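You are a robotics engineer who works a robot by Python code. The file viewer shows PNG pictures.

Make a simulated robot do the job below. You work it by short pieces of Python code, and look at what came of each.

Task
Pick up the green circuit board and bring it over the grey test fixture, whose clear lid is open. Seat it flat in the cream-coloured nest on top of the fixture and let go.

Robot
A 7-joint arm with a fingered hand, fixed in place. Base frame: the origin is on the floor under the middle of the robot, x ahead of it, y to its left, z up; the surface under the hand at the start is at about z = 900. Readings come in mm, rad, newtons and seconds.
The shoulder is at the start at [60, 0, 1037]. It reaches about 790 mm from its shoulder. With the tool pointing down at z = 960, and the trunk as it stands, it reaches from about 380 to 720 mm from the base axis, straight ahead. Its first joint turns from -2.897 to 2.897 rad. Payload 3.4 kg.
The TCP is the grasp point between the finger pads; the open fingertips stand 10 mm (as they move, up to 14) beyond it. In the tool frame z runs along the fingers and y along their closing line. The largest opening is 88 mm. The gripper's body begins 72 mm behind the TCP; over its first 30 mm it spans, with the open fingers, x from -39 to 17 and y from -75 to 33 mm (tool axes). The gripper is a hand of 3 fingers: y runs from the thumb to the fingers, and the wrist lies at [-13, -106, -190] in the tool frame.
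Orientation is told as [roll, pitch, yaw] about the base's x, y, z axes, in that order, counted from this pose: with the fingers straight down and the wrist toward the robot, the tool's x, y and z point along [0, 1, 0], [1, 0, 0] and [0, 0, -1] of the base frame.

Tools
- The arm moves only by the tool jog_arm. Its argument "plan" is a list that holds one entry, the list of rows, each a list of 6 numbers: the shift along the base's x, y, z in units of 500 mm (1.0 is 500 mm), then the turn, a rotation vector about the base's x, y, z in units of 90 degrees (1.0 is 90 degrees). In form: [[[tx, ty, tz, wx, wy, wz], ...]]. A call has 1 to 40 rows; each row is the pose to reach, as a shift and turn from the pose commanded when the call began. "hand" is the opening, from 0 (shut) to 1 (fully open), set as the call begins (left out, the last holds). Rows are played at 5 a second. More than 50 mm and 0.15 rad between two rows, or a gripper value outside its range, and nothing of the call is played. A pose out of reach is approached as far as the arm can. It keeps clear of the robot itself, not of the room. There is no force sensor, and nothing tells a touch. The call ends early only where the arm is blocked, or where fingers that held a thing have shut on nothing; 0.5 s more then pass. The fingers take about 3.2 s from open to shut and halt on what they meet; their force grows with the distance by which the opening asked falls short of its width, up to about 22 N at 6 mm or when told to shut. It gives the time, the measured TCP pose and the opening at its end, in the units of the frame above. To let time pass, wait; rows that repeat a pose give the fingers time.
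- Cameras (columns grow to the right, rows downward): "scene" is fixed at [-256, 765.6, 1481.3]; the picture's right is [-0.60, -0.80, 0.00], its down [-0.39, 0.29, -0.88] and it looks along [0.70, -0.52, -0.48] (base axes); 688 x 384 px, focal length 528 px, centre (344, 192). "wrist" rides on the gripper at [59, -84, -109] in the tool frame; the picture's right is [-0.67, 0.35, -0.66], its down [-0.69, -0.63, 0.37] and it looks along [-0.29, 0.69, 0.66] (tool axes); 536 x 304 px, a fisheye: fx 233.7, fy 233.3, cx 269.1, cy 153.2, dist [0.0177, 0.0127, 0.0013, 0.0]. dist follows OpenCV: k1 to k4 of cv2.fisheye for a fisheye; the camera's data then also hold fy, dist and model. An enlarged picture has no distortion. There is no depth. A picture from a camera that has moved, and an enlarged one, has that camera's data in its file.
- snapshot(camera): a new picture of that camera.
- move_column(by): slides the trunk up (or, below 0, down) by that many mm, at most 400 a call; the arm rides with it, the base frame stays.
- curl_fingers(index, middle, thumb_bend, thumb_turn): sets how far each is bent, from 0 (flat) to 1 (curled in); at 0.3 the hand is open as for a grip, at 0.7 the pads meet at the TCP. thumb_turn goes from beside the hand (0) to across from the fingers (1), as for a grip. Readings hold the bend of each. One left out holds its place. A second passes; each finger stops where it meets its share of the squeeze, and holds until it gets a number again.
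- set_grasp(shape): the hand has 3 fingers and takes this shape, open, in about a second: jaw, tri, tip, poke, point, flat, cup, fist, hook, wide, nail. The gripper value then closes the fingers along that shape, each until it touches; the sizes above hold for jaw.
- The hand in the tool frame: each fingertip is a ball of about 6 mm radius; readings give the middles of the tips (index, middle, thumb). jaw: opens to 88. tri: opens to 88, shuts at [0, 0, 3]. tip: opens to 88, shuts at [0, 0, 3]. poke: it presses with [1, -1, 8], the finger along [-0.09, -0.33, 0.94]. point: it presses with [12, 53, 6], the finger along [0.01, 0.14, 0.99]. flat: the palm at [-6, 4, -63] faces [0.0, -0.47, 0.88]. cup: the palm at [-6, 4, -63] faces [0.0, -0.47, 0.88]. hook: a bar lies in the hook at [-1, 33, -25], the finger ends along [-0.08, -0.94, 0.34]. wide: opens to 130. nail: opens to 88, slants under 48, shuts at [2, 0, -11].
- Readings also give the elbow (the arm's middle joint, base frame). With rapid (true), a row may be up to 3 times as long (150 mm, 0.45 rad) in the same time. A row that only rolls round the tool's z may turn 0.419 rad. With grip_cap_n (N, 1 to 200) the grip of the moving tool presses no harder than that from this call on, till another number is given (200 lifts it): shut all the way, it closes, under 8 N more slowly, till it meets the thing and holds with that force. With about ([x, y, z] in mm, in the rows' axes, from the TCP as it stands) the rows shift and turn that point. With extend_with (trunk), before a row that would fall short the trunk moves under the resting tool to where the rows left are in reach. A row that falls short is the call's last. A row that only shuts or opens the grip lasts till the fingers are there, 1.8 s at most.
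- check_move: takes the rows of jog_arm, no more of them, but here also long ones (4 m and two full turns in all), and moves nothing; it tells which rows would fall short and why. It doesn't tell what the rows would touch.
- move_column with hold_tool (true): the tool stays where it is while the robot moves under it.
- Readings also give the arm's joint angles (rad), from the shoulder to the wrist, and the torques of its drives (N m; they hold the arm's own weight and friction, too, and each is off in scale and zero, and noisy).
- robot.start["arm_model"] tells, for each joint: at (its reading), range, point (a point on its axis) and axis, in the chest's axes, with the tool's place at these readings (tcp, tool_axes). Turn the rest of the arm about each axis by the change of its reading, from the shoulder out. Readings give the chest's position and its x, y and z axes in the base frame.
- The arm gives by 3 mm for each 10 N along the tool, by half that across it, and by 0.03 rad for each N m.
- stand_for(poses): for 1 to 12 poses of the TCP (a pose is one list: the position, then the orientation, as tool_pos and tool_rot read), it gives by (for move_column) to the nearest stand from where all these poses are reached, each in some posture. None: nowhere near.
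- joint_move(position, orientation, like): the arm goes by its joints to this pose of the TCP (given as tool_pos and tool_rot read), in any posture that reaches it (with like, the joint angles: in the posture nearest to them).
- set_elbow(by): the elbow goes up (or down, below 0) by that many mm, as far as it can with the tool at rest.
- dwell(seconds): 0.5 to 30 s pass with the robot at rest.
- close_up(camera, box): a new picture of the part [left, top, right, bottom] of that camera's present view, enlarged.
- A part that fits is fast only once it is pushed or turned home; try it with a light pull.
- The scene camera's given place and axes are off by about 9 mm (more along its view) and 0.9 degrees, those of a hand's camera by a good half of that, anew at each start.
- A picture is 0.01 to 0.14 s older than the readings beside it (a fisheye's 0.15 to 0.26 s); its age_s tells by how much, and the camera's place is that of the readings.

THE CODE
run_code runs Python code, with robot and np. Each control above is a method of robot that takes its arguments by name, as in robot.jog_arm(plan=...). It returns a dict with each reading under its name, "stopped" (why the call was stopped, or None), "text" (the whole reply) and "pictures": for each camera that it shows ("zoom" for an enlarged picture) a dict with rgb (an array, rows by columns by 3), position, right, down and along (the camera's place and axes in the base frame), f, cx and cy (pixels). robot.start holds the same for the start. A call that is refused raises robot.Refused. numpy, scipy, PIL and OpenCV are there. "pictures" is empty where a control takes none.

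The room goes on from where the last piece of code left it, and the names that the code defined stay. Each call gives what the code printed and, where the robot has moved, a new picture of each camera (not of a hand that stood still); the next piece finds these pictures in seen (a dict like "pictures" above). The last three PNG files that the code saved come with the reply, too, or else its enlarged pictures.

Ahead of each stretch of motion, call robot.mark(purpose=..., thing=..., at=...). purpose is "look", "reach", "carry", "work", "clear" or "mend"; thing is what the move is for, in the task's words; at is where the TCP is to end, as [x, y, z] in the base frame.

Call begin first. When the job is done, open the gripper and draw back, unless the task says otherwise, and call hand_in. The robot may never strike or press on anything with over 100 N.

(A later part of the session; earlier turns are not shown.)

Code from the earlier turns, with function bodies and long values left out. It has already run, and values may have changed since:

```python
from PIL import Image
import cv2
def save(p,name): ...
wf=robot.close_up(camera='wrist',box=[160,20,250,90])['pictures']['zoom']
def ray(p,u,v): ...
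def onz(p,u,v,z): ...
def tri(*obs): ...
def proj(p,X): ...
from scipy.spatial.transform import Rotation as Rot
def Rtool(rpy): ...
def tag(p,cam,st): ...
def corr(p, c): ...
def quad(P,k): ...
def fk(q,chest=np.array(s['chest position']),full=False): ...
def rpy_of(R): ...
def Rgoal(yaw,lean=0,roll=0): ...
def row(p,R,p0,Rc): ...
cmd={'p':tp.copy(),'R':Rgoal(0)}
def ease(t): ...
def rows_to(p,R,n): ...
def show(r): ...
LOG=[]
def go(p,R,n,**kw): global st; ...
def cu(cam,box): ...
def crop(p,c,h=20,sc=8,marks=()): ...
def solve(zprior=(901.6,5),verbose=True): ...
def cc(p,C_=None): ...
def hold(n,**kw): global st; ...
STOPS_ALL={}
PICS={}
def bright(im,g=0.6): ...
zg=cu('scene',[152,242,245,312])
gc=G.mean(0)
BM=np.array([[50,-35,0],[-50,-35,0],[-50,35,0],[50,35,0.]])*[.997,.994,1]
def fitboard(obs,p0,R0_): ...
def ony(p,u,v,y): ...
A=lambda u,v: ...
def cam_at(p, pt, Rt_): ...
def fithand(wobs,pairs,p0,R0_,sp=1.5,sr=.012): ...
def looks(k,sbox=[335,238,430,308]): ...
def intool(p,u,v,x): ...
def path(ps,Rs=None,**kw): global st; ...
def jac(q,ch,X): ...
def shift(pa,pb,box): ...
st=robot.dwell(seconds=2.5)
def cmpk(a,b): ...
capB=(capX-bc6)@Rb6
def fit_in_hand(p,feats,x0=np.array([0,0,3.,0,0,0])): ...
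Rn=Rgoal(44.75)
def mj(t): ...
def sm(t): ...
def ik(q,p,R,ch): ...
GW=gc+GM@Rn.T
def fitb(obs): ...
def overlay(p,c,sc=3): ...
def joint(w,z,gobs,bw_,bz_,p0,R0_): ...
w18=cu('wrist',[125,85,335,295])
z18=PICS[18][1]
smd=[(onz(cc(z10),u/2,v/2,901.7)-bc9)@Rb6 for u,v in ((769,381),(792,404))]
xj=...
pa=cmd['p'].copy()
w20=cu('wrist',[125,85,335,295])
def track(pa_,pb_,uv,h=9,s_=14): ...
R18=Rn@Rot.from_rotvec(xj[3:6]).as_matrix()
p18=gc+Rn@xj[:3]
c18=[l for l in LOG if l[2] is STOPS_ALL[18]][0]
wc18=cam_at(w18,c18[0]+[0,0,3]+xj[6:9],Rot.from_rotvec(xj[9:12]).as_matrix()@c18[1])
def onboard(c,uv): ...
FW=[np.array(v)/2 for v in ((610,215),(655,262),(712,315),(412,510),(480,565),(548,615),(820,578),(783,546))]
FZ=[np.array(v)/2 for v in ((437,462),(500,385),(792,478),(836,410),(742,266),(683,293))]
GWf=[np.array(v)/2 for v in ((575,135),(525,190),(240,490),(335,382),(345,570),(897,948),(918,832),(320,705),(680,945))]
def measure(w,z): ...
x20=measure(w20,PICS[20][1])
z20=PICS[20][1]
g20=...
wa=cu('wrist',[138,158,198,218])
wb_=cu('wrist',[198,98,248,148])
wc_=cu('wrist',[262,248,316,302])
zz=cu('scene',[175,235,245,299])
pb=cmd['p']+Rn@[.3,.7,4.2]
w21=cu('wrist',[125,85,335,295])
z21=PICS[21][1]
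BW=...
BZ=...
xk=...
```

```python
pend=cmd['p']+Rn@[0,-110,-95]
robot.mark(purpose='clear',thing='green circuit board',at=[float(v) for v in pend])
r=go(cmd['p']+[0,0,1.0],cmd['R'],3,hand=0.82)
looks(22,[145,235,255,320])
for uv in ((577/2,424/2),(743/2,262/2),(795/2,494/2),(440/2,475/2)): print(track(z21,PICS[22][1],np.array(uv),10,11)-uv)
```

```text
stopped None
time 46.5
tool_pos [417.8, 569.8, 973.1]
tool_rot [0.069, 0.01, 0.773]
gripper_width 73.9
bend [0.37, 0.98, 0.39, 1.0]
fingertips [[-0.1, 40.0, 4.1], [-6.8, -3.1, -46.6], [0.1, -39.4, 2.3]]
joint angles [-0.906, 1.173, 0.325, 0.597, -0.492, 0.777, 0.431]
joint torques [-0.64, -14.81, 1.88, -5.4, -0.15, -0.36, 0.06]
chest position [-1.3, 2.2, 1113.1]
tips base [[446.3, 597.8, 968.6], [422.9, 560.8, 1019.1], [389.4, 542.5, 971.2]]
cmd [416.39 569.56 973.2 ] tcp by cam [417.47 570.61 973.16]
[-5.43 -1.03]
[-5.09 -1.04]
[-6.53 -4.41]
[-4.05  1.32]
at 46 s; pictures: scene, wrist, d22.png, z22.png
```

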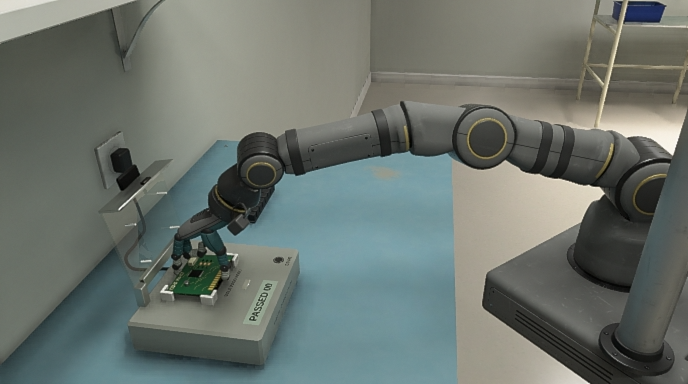

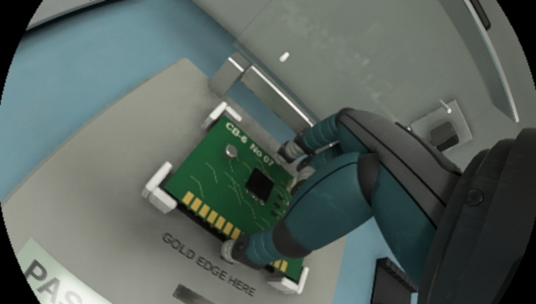

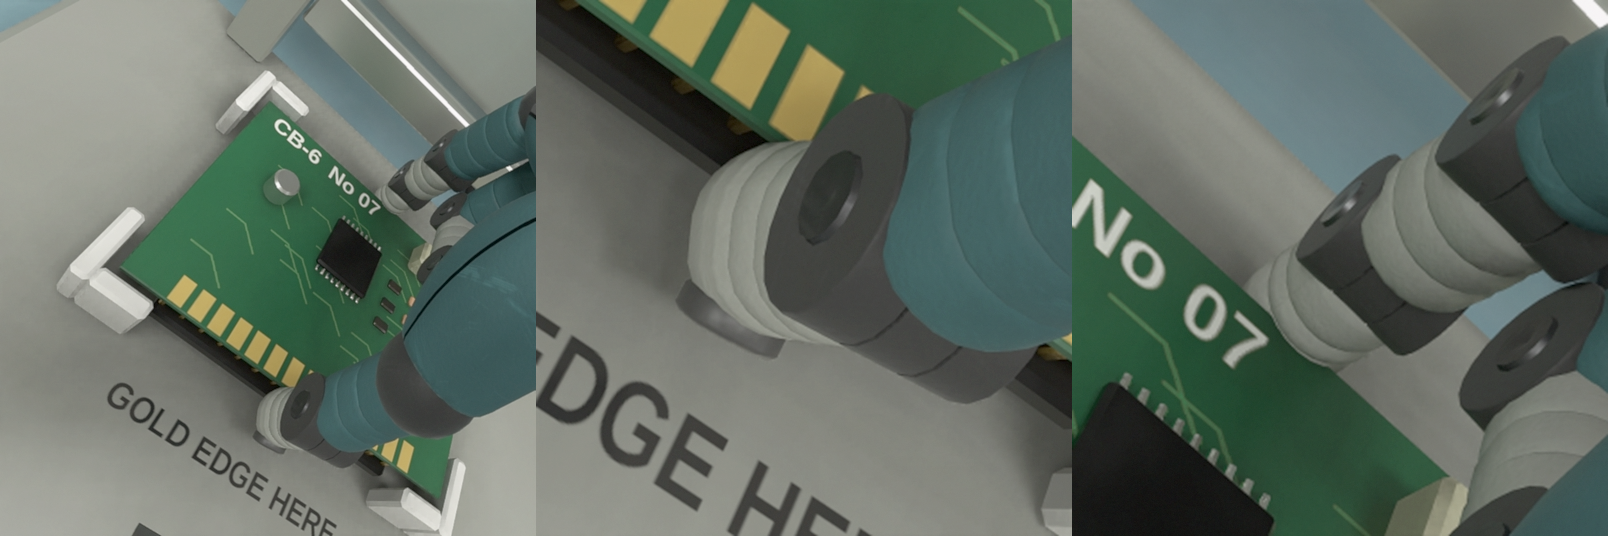

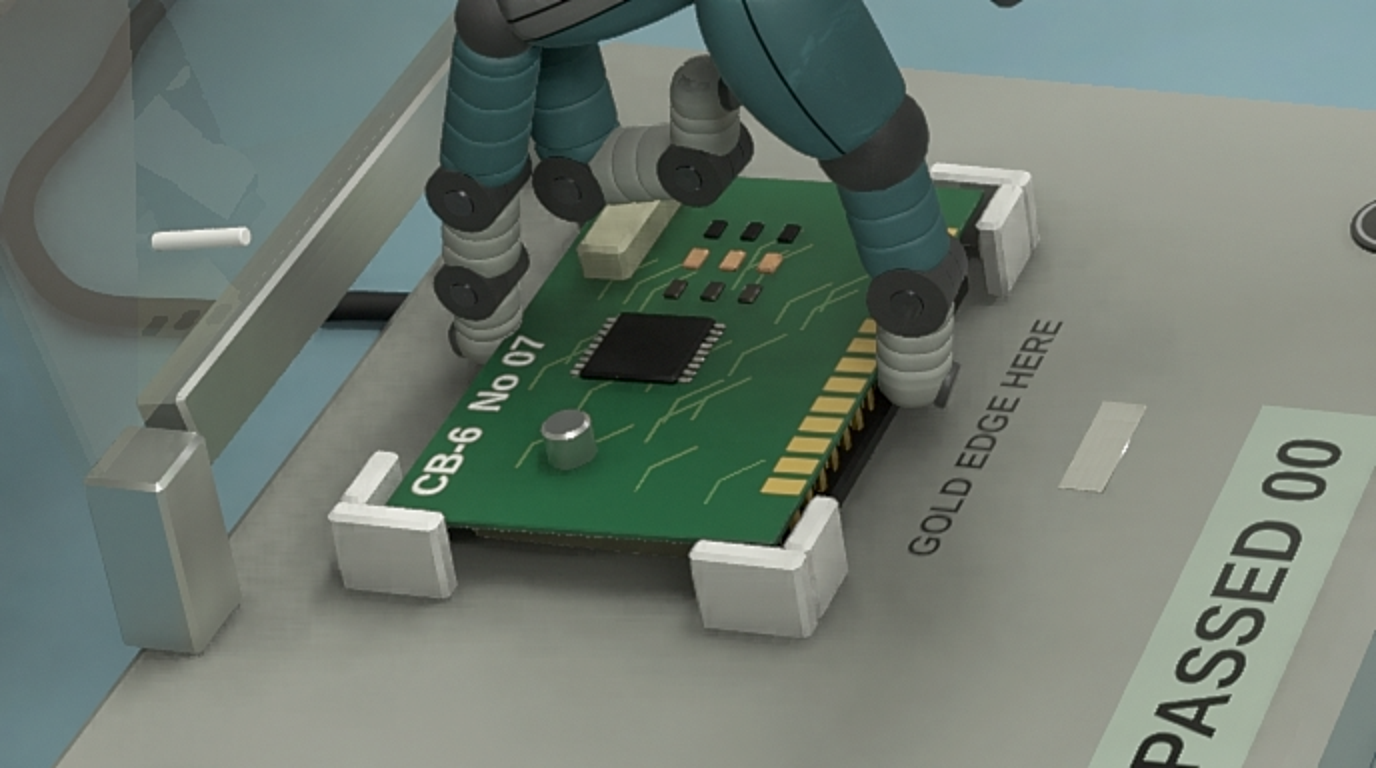

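```python
r=hold(1,hand=0.94)
looks(23,[145,235,255,320])
for uv in ((577/2,424/2),(743/2,262/2),(795/2,494/2),(440/2,475/2)): print(track(z21,PICS[23][1],np.array(uv),10,11)-uv)
```

```text
stopped None
time 47.6
tool_pos [417.8, 569.8, 973.1]
tool_rot [0.069, 0.01, 0.773]
gripper_width 79.5
bend [0.35, 0.98, 0.34, 0.99]
fingertips [[-0.2, 40.6, 4.2], [-6.8, -3.1, -46.6], [-1.0, -42.8, 2.8]]
joint angles [-0.906, 1.173, 0.325, 0.597, -0.492, 0.777, 0.431]
joint torques [-0.71, -14.62, 1.96, -5.3, -0.13, -0.33, 0.05]
chest position [-1.3, 2.2, 1113.1]
tips base [[446.8, 598.2, 968.5], [422.9, 560.8, 1019.1], [387.7, 539.3, 970.7]]
cmd [416.39 569.56 973.2 ] tcp by cam [417.57 570.61 973.16]
[-0.12  0.81]
[0.12 0.29]
[ 0.67 -0.98]
[0.71 1.59]
at 48 s; pictures: scene, wrist, d23.png, z23.png
```

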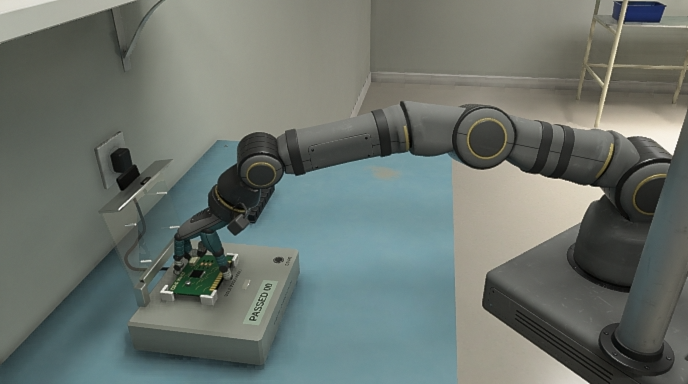

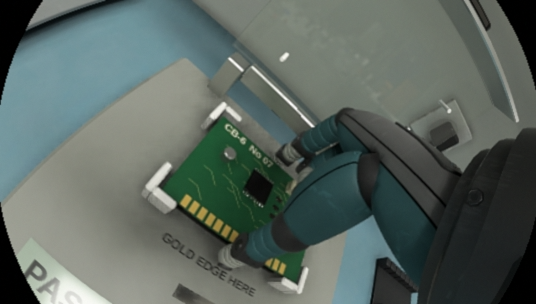

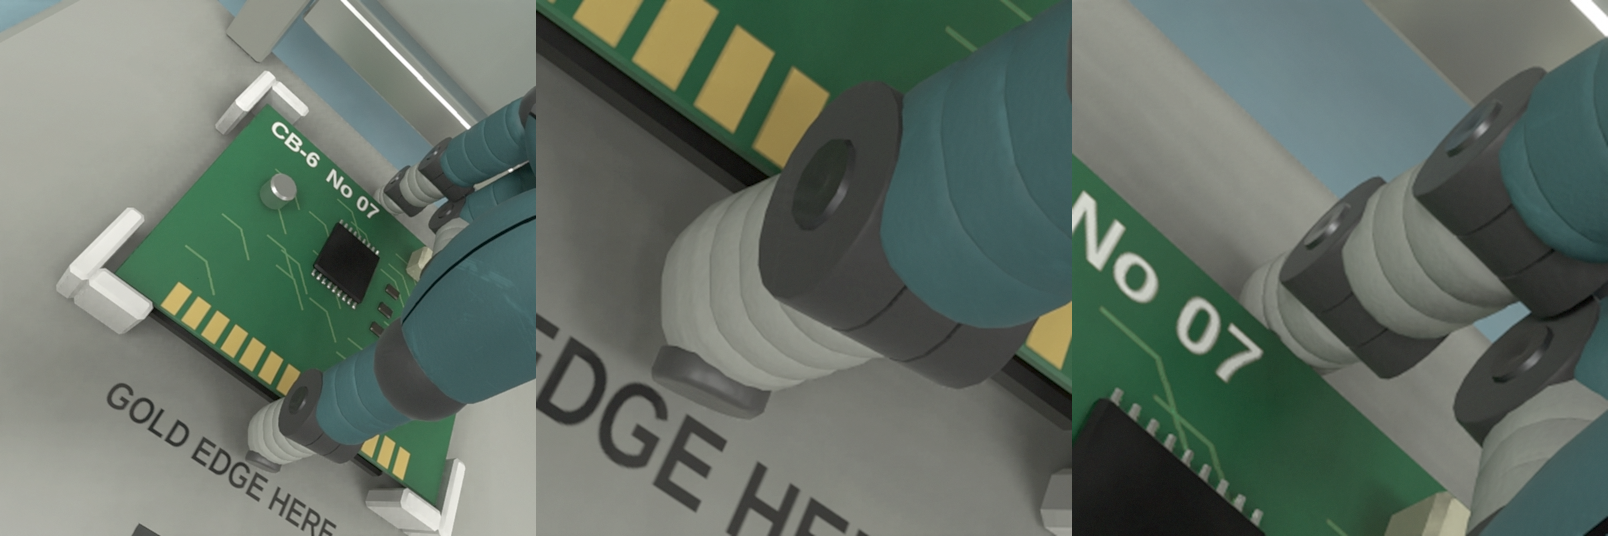

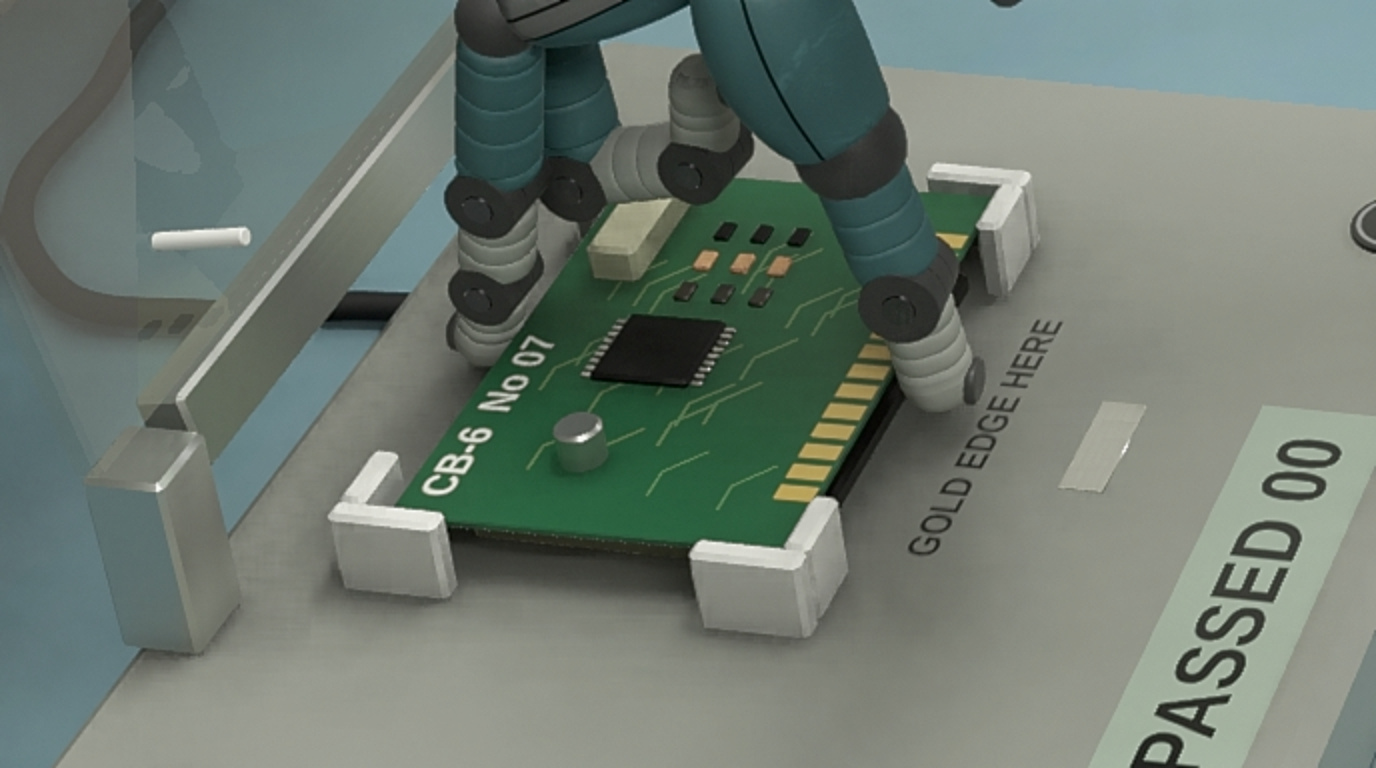

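```python
r=hold(3,hand=1.0,grip_cap_n=200)
looks(24,[145,235,255,320])
for uv in ((577/2,424/2),(743/2,262/2),(795/2,494/2),(440/2,475/2)): print(track(z21,PICS[24][1],np.array(uv),10,11)-uv)
```

```text
stopped None
time 49.4
tool_pos [417.8, 569.8, 973.0]
tool_rot [0.069, 0.01, 0.773]
gripper_width 87.7
bend [0.3, 0.93, 0.3, 0.97]
fingertips [[0.3, 48.4, 2.4], [-6.4, -2.6, -40.6], [0.5, -49.8, 1.0]]
joint angles [-0.906, 1.175, 0.325, 0.597, -0.492, 0.778, 0.431]
joint torques [-0.62, -14.79, 1.95, -5.43, -0.12, -0.37, 0.07]
chest position [-1.3, 2.2, 1113.1]
tips base [[452.1, 603.9, 970.1], [422.6, 561.7, 1013.1], [381.8, 535.4, 972.5]]
cmd [416.39 569.56 973.2 ] tcp by cam [417.57 570.61 973.16]
[-0.12  0.81]
[0.1  0.29]
[ 0.67 -0.98]
[0.7  1.57]
at 49 s; pictures: scene, wrist, d24.png, z24.png
```

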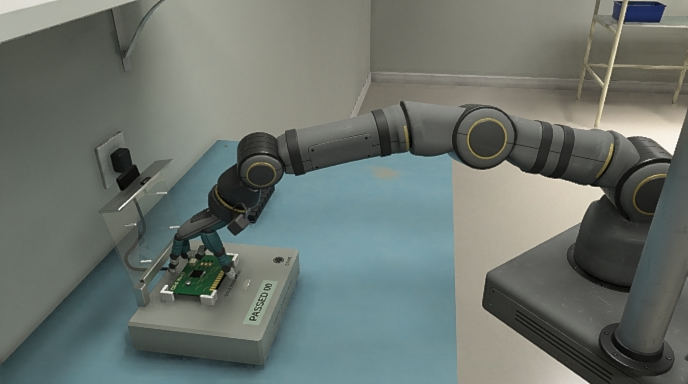

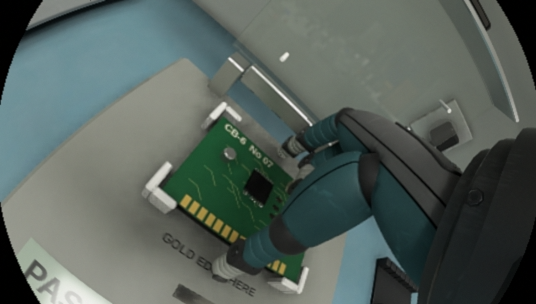

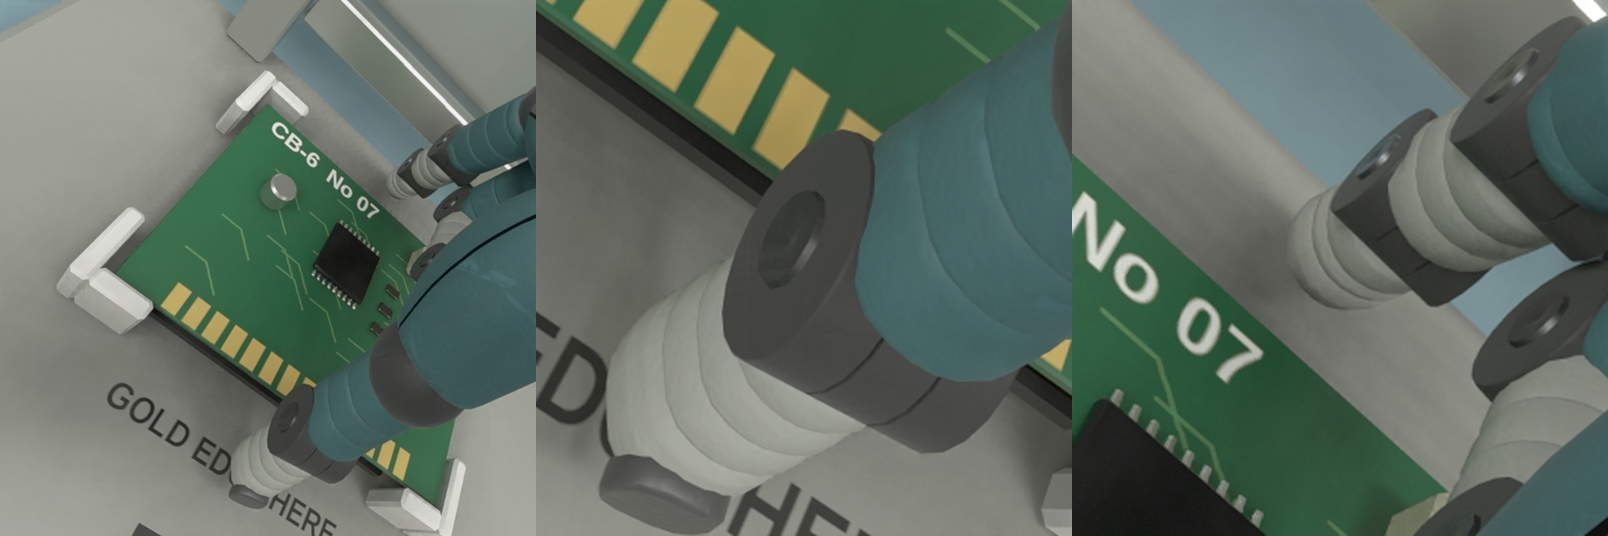

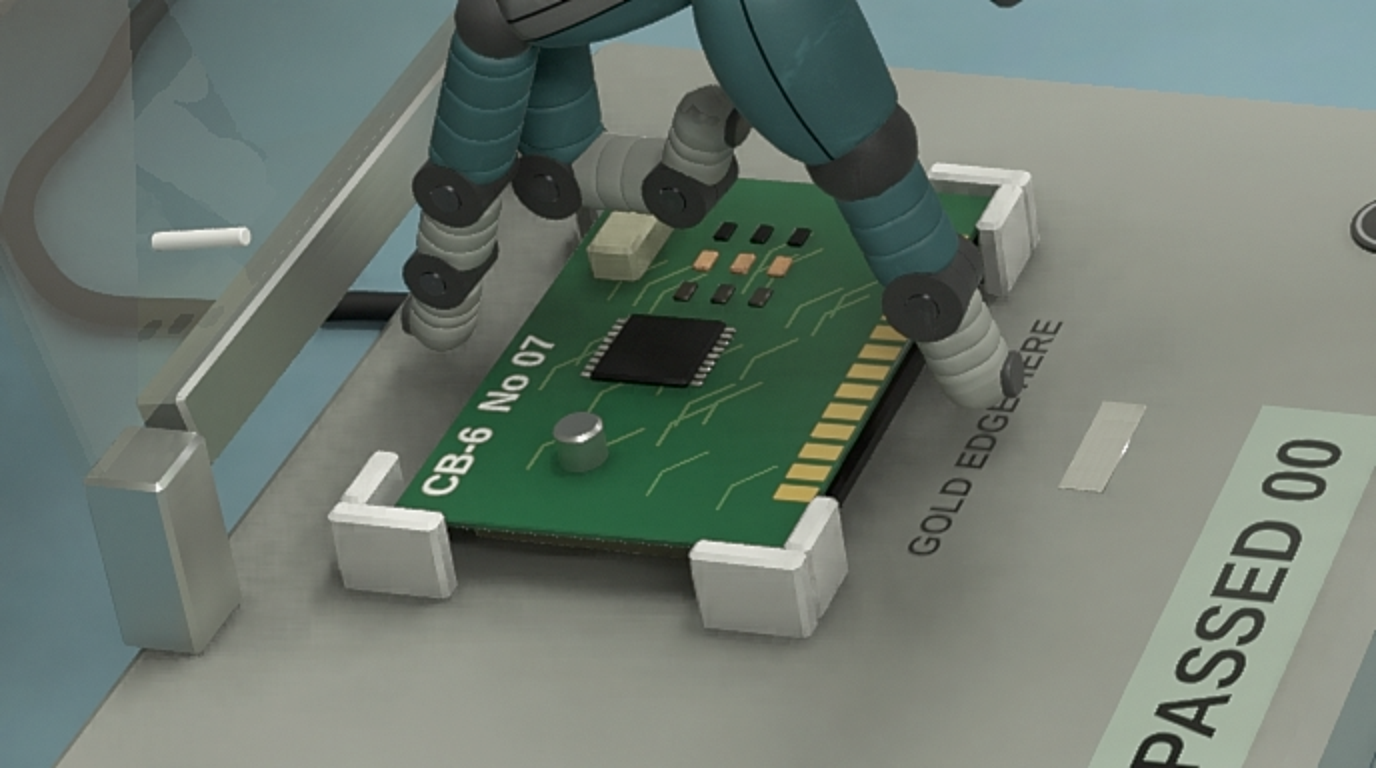

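```python
pa=cmd['p'].copy()
wp=[(1.5,1.5),(3.5,6),(5.5,14),(11,26),(23,41),(42,57),(65,72),(87,84),(103,92),(110,95)]
PS=[pa+Rn@[0,-b,-u] for b,u in wp]
chk=robot.check_move(plan=[[list(map(float,row(p,cmd['R'],cmd['p'],cmd['R']))) for p in PS]])['text'];print(chk)
if 'every row' in chk:
    robot.mark(purpose='clear',thing='green circuit board',at=[float(v) for v in PS[-1]])
    r=path(PS)
    zE=cu('scene',[145,235,255,320])
    for uv in ((577/2,424/2),(743/2,262/2),(795/2,494/2),(440/2,475/2)): print(track(PICS[24][1],zE,np.array(uv),10,11)-uv)
    Image.fromarray(zE['rgb']).resize((1376,768),Image.BICUBIC).save('zE.png')
    wE0=tag(robot.snapshot(camera='wrist')['pictures']['wrist'],'wrist',st);u,v=proj(cc(wE0),gc)
    wE=cu('wrist',[float(u-62),float(max(v-62,0)),float(u+62),float(v+62)])
    Image.fromarray(wE['rgb']).resize((1072,1072),Image.BICUBIC).save('wE.png')
```

```text
every row is in reach
fingertips at the last pose, as now bent (base frame): [[374.0, 527.0, 1067.0], [344.0, 483.0, 1109.0], [303.0, 457.0, 1069.0]]
stopped None
time 51.9
tool_pos [338.5, 491.5, 1069.8]
tool_rot [0.071, 0.008, 0.774]
gripper_width 87.7
bend [0.31, 0.93, 0.3, 0.97]
fingertips [[0.3, 48.4, 2.4], [-6.4, -2.6, -40.6], [0.5, -49.8, 1.0]]
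joint angles [-0.827, 0.504, 0.323, 1.417, -0.459, 0.646, 0.599]
joint torques [-0.54, -11.34, 2.12, -5.44, -0.09, -0.27, 0.02]
chest position [-1.5, 1.9, 1113.1]
tips base [[372.8, 525.7, 1067.0], [343.3, 483.3, 1109.9], [302.5, 457.1, 1069.2]]
[-0.05 -0.12]
[-0.04  0.05]
[0.02 0.01]
[0.   0.01]
at 52 s; pictures: scene, wrist, zE.png, wE.png
```

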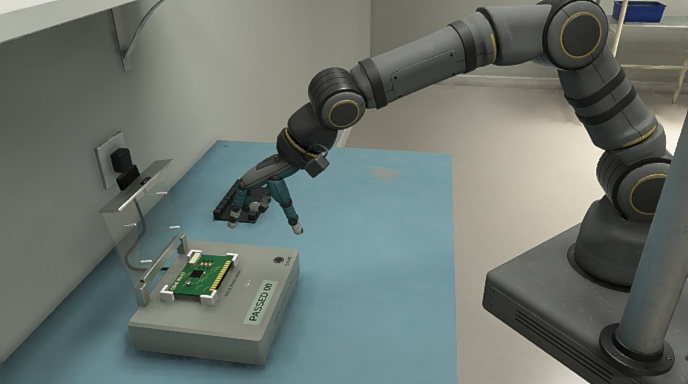

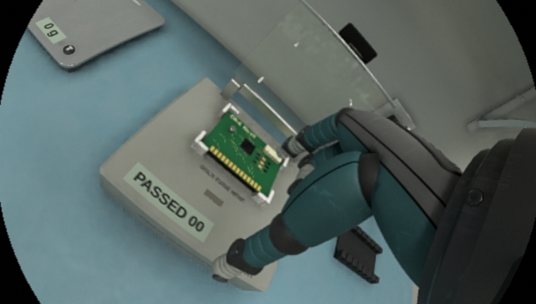

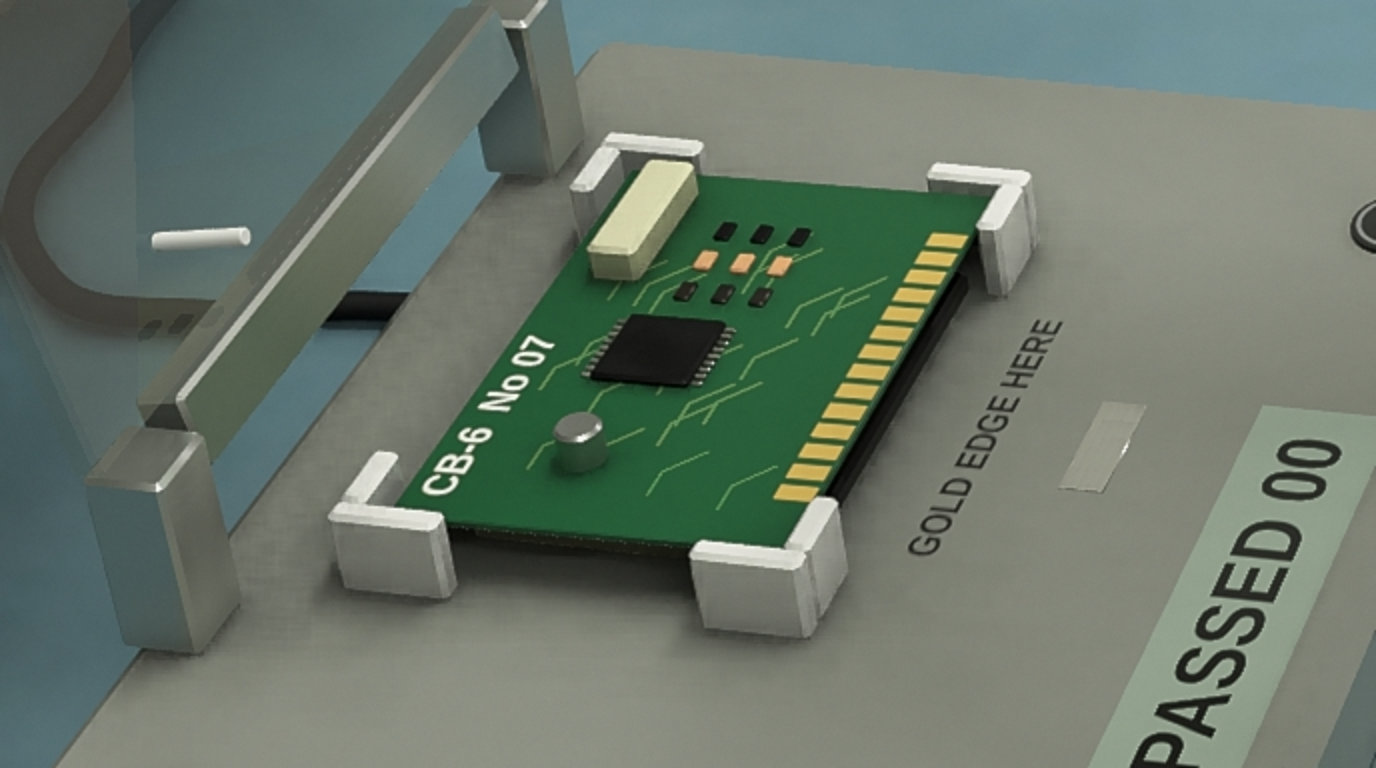

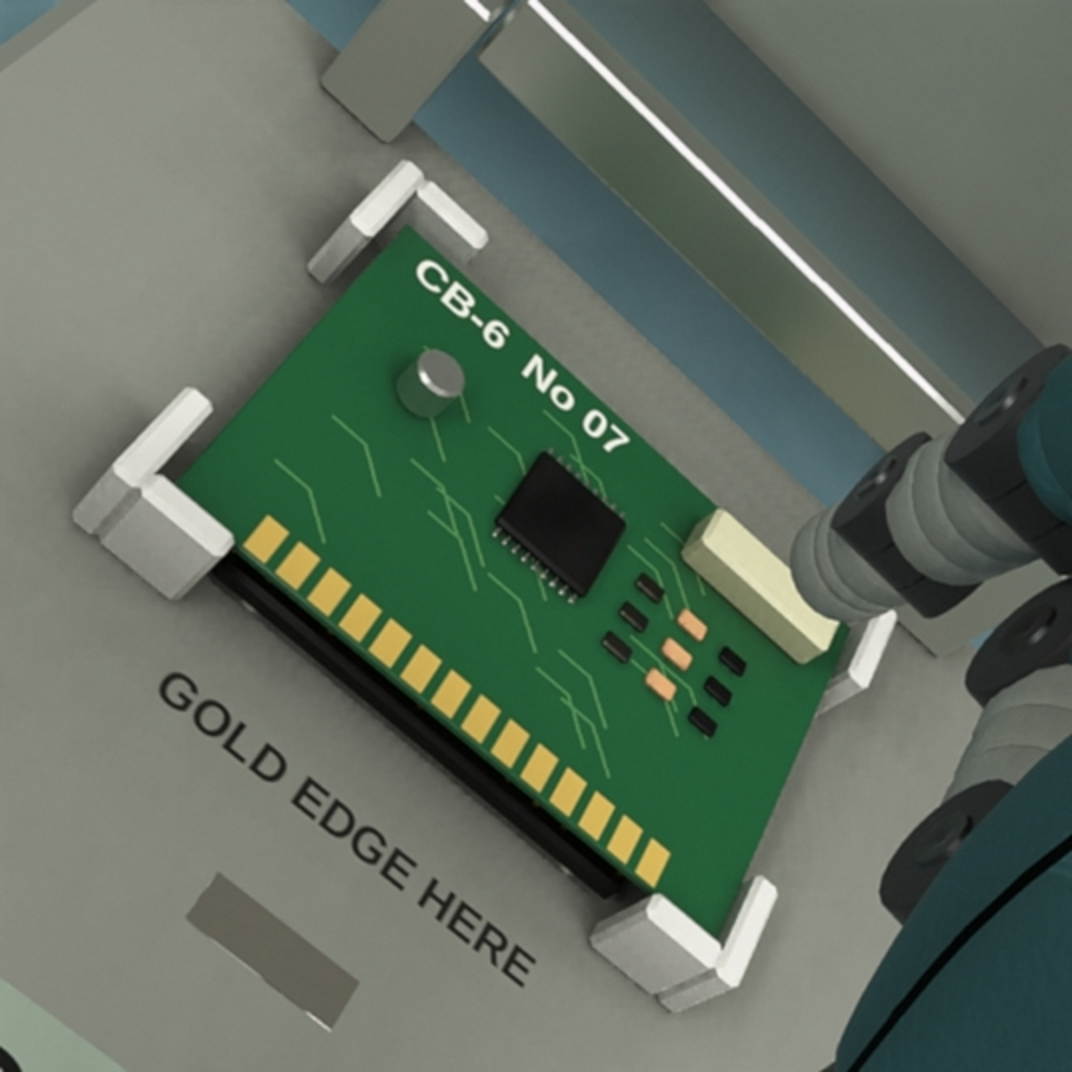

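```python
gE={0:(411,167),1:(364,222),2:(427,188),3:(481,238),4:(128,474),5:(199,395),6:(154,481),7:(225,543),8:(730,977),9:(764,884),10:(712,951),11:(657,904),13:(861,677)}
pad=onboard(wc18,(414/2,483/2))
xk=joint(wE,zE,[(GW[i],np.array(v)/2) for i,v in gE.items()],[(BM[3],np.array([408,225])/2),(capB,np.array([441,374])/2),(smd[0],np.array([693,623])/2),(smd[1],np.array([678,652])/2),(pad,np.array([269,515])/2)],[(capB,np.array([577,426.5])/2),(smd[0],np.array([706,259])/2),(smd[1],np.array([743.5,262])/2),(onboard(cc(z18),(764/2,490/2)),np.array([773,499])/2),(BM[2],np.array([633,170])/2)],cmd['p']+[0,0,1.5],cmd['R'])
print(xk[:3]+BM@Rot.from_rotvec(xk[3:6]).as_matrix().T)
```

```text
board [-1.53  0.02  4.21] [ 1.04  0.   -0.46] sd [0.19 0.18 0.22] hand [ 0.85  1.16 -0.69] [-0.01 -0.13 -0.26] scale -0.0023 
res [ 1.33  0.17 -0.77  0.76 -0.31 -0.98  0.82  0.09  0.09 -0.44  0.92 -0.18
 -0.49  0.53  0.23  0.27 -0.77 -1.2   1.47 -1.04  1.1   0.88 -1.13 -0.67
 -0.87 -0.16 -0.4  -0.18  0.59  0.4   0.3   0.65 -0.09  0.3  -1.08 -0.22
  0.93  0.36 -0.49  0.38 -1.21  0.5  -0.8  -1.24  0.18 -0.83  0.28  0.39
 -0.23 -0.02 -0.29 -0.57 -0.45]
[[ 48.04 -35.16   3.58]
 [-51.66 -34.37   3.59]
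 [-51.1   35.2    4.85]
 [ 48.59  34.41   4.84]]
at 52 s; pictures: none, as the robot has not moved
```

```python
f1=lambda u,v:np.array([u,v])/3+[80,0];f2=lambda u,v:np.array([u,v])/4+[130,160]
for nm,a_,b_ in (('pin13',(1287,347),(974,918)),('pin12',(1267,380),(934,905)),('pin7',(1163,551),(714,829)),('pin3',(1077,695),(526,765)),('pin1',(1031,770),(429,731)),('nest FR',(1229,325),(988,880)),('nest FL',(917,829),(338,653)),('nest BL',(426,773),(289,296)),('nest BR',(769,283),(927,552))):
    X,e=tri((cc(zg),*f1(*a_)),(cc(wf),*f2(*b_)));print(nm,(X-gc)@Rn,e)
za=cu('scene',[152,242,245,312])
Image.fromarray(bright(np.vstack([zg['rgb'][225:360,120:470],za['rgb'][225:360,120:470]]),.6)).resize((1400,1080),Image.BICUBIC).save('c.png')
u,v=proj(cc(wE0),gc+Rn@[0,-35,6]);wz=cu('wrist',[float(u-30),float(v-30),float(u+30),float(v+30)])
Image.fromarray(bright(wz['rgb'],.5)).resize((1072,1072),Image.BICUBIC).save('d.png')
```

```text
pin13 [-35.07 -31.25   4.94] [0.05, 0.05]
pin12 [-30.07 -31.03   5.29] [0.04, 0.04]
pin7 [ -2.54 -31.11   5.18] [0.08, 0.08]
pin3 [ 19.44 -31.31   5.1 ] [0.11, 0.11]
pin1 [ 30.14 -31.1    5.31] [0.07, 0.07]
nest FR [-38.81 -23.72   5.87] [0.06, 0.06]
nest FL [ 38.54 -23.43   6.45] [0.15, 0.15]
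nest BL [38.64 24.15  5.9 ] [0.09, 0.09]
nest BR [-39.14  24.7    6.18] [0.19, 0.19]
at 52 s; pictures: c.png, d.png
```

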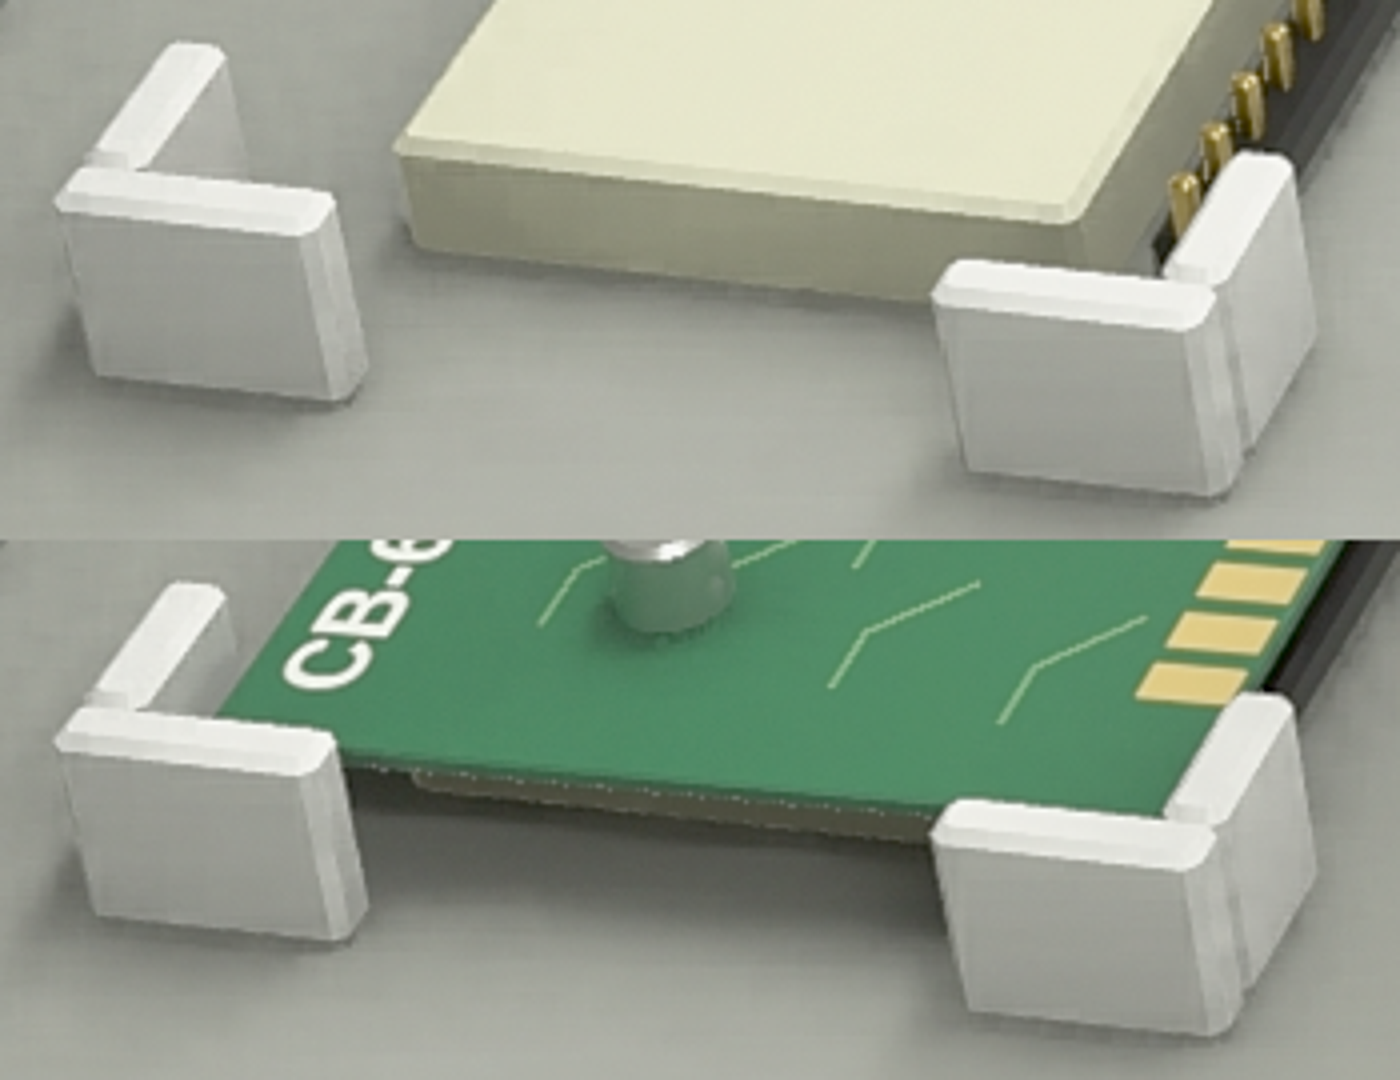

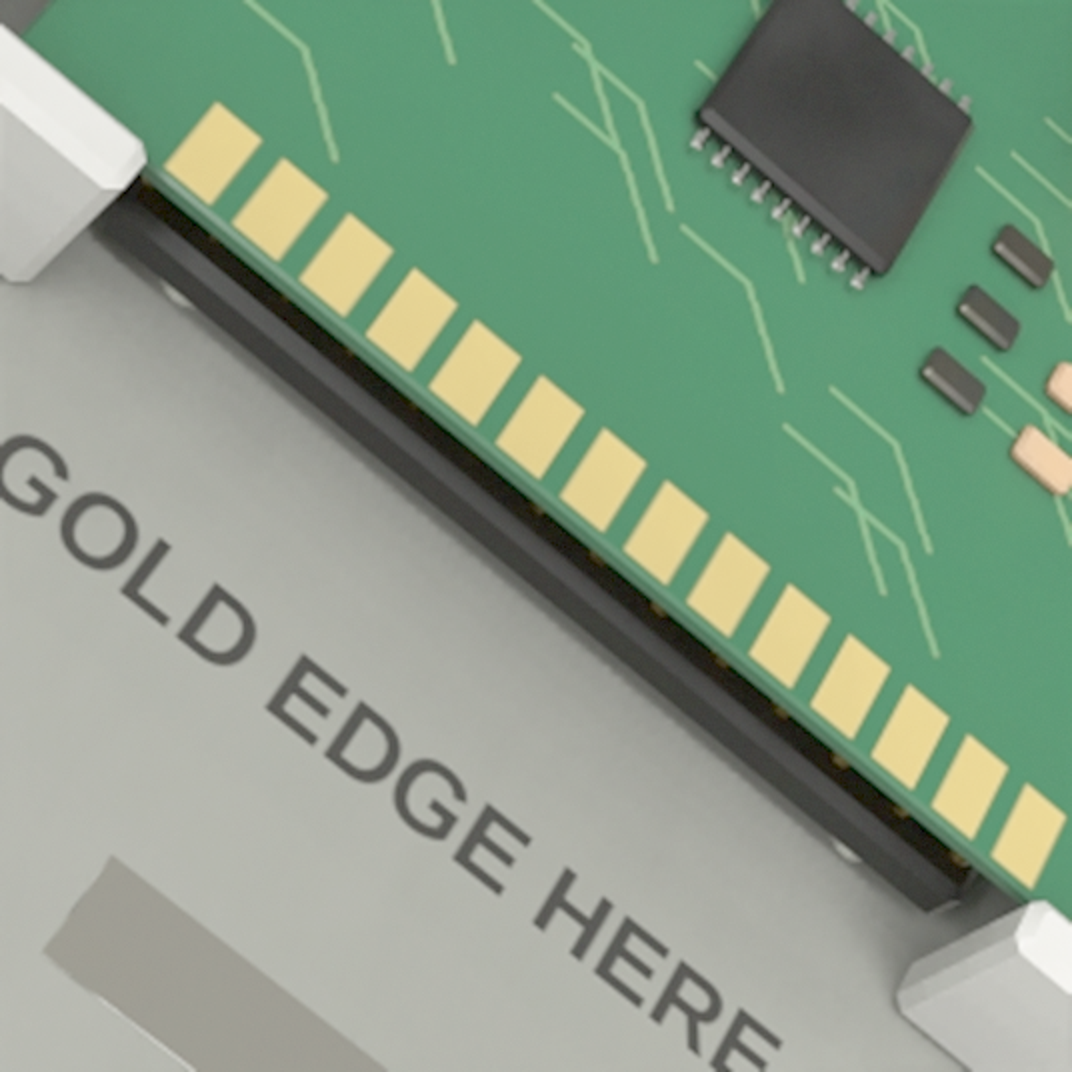

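Request:
hand_in()

```text
Handed in.
```

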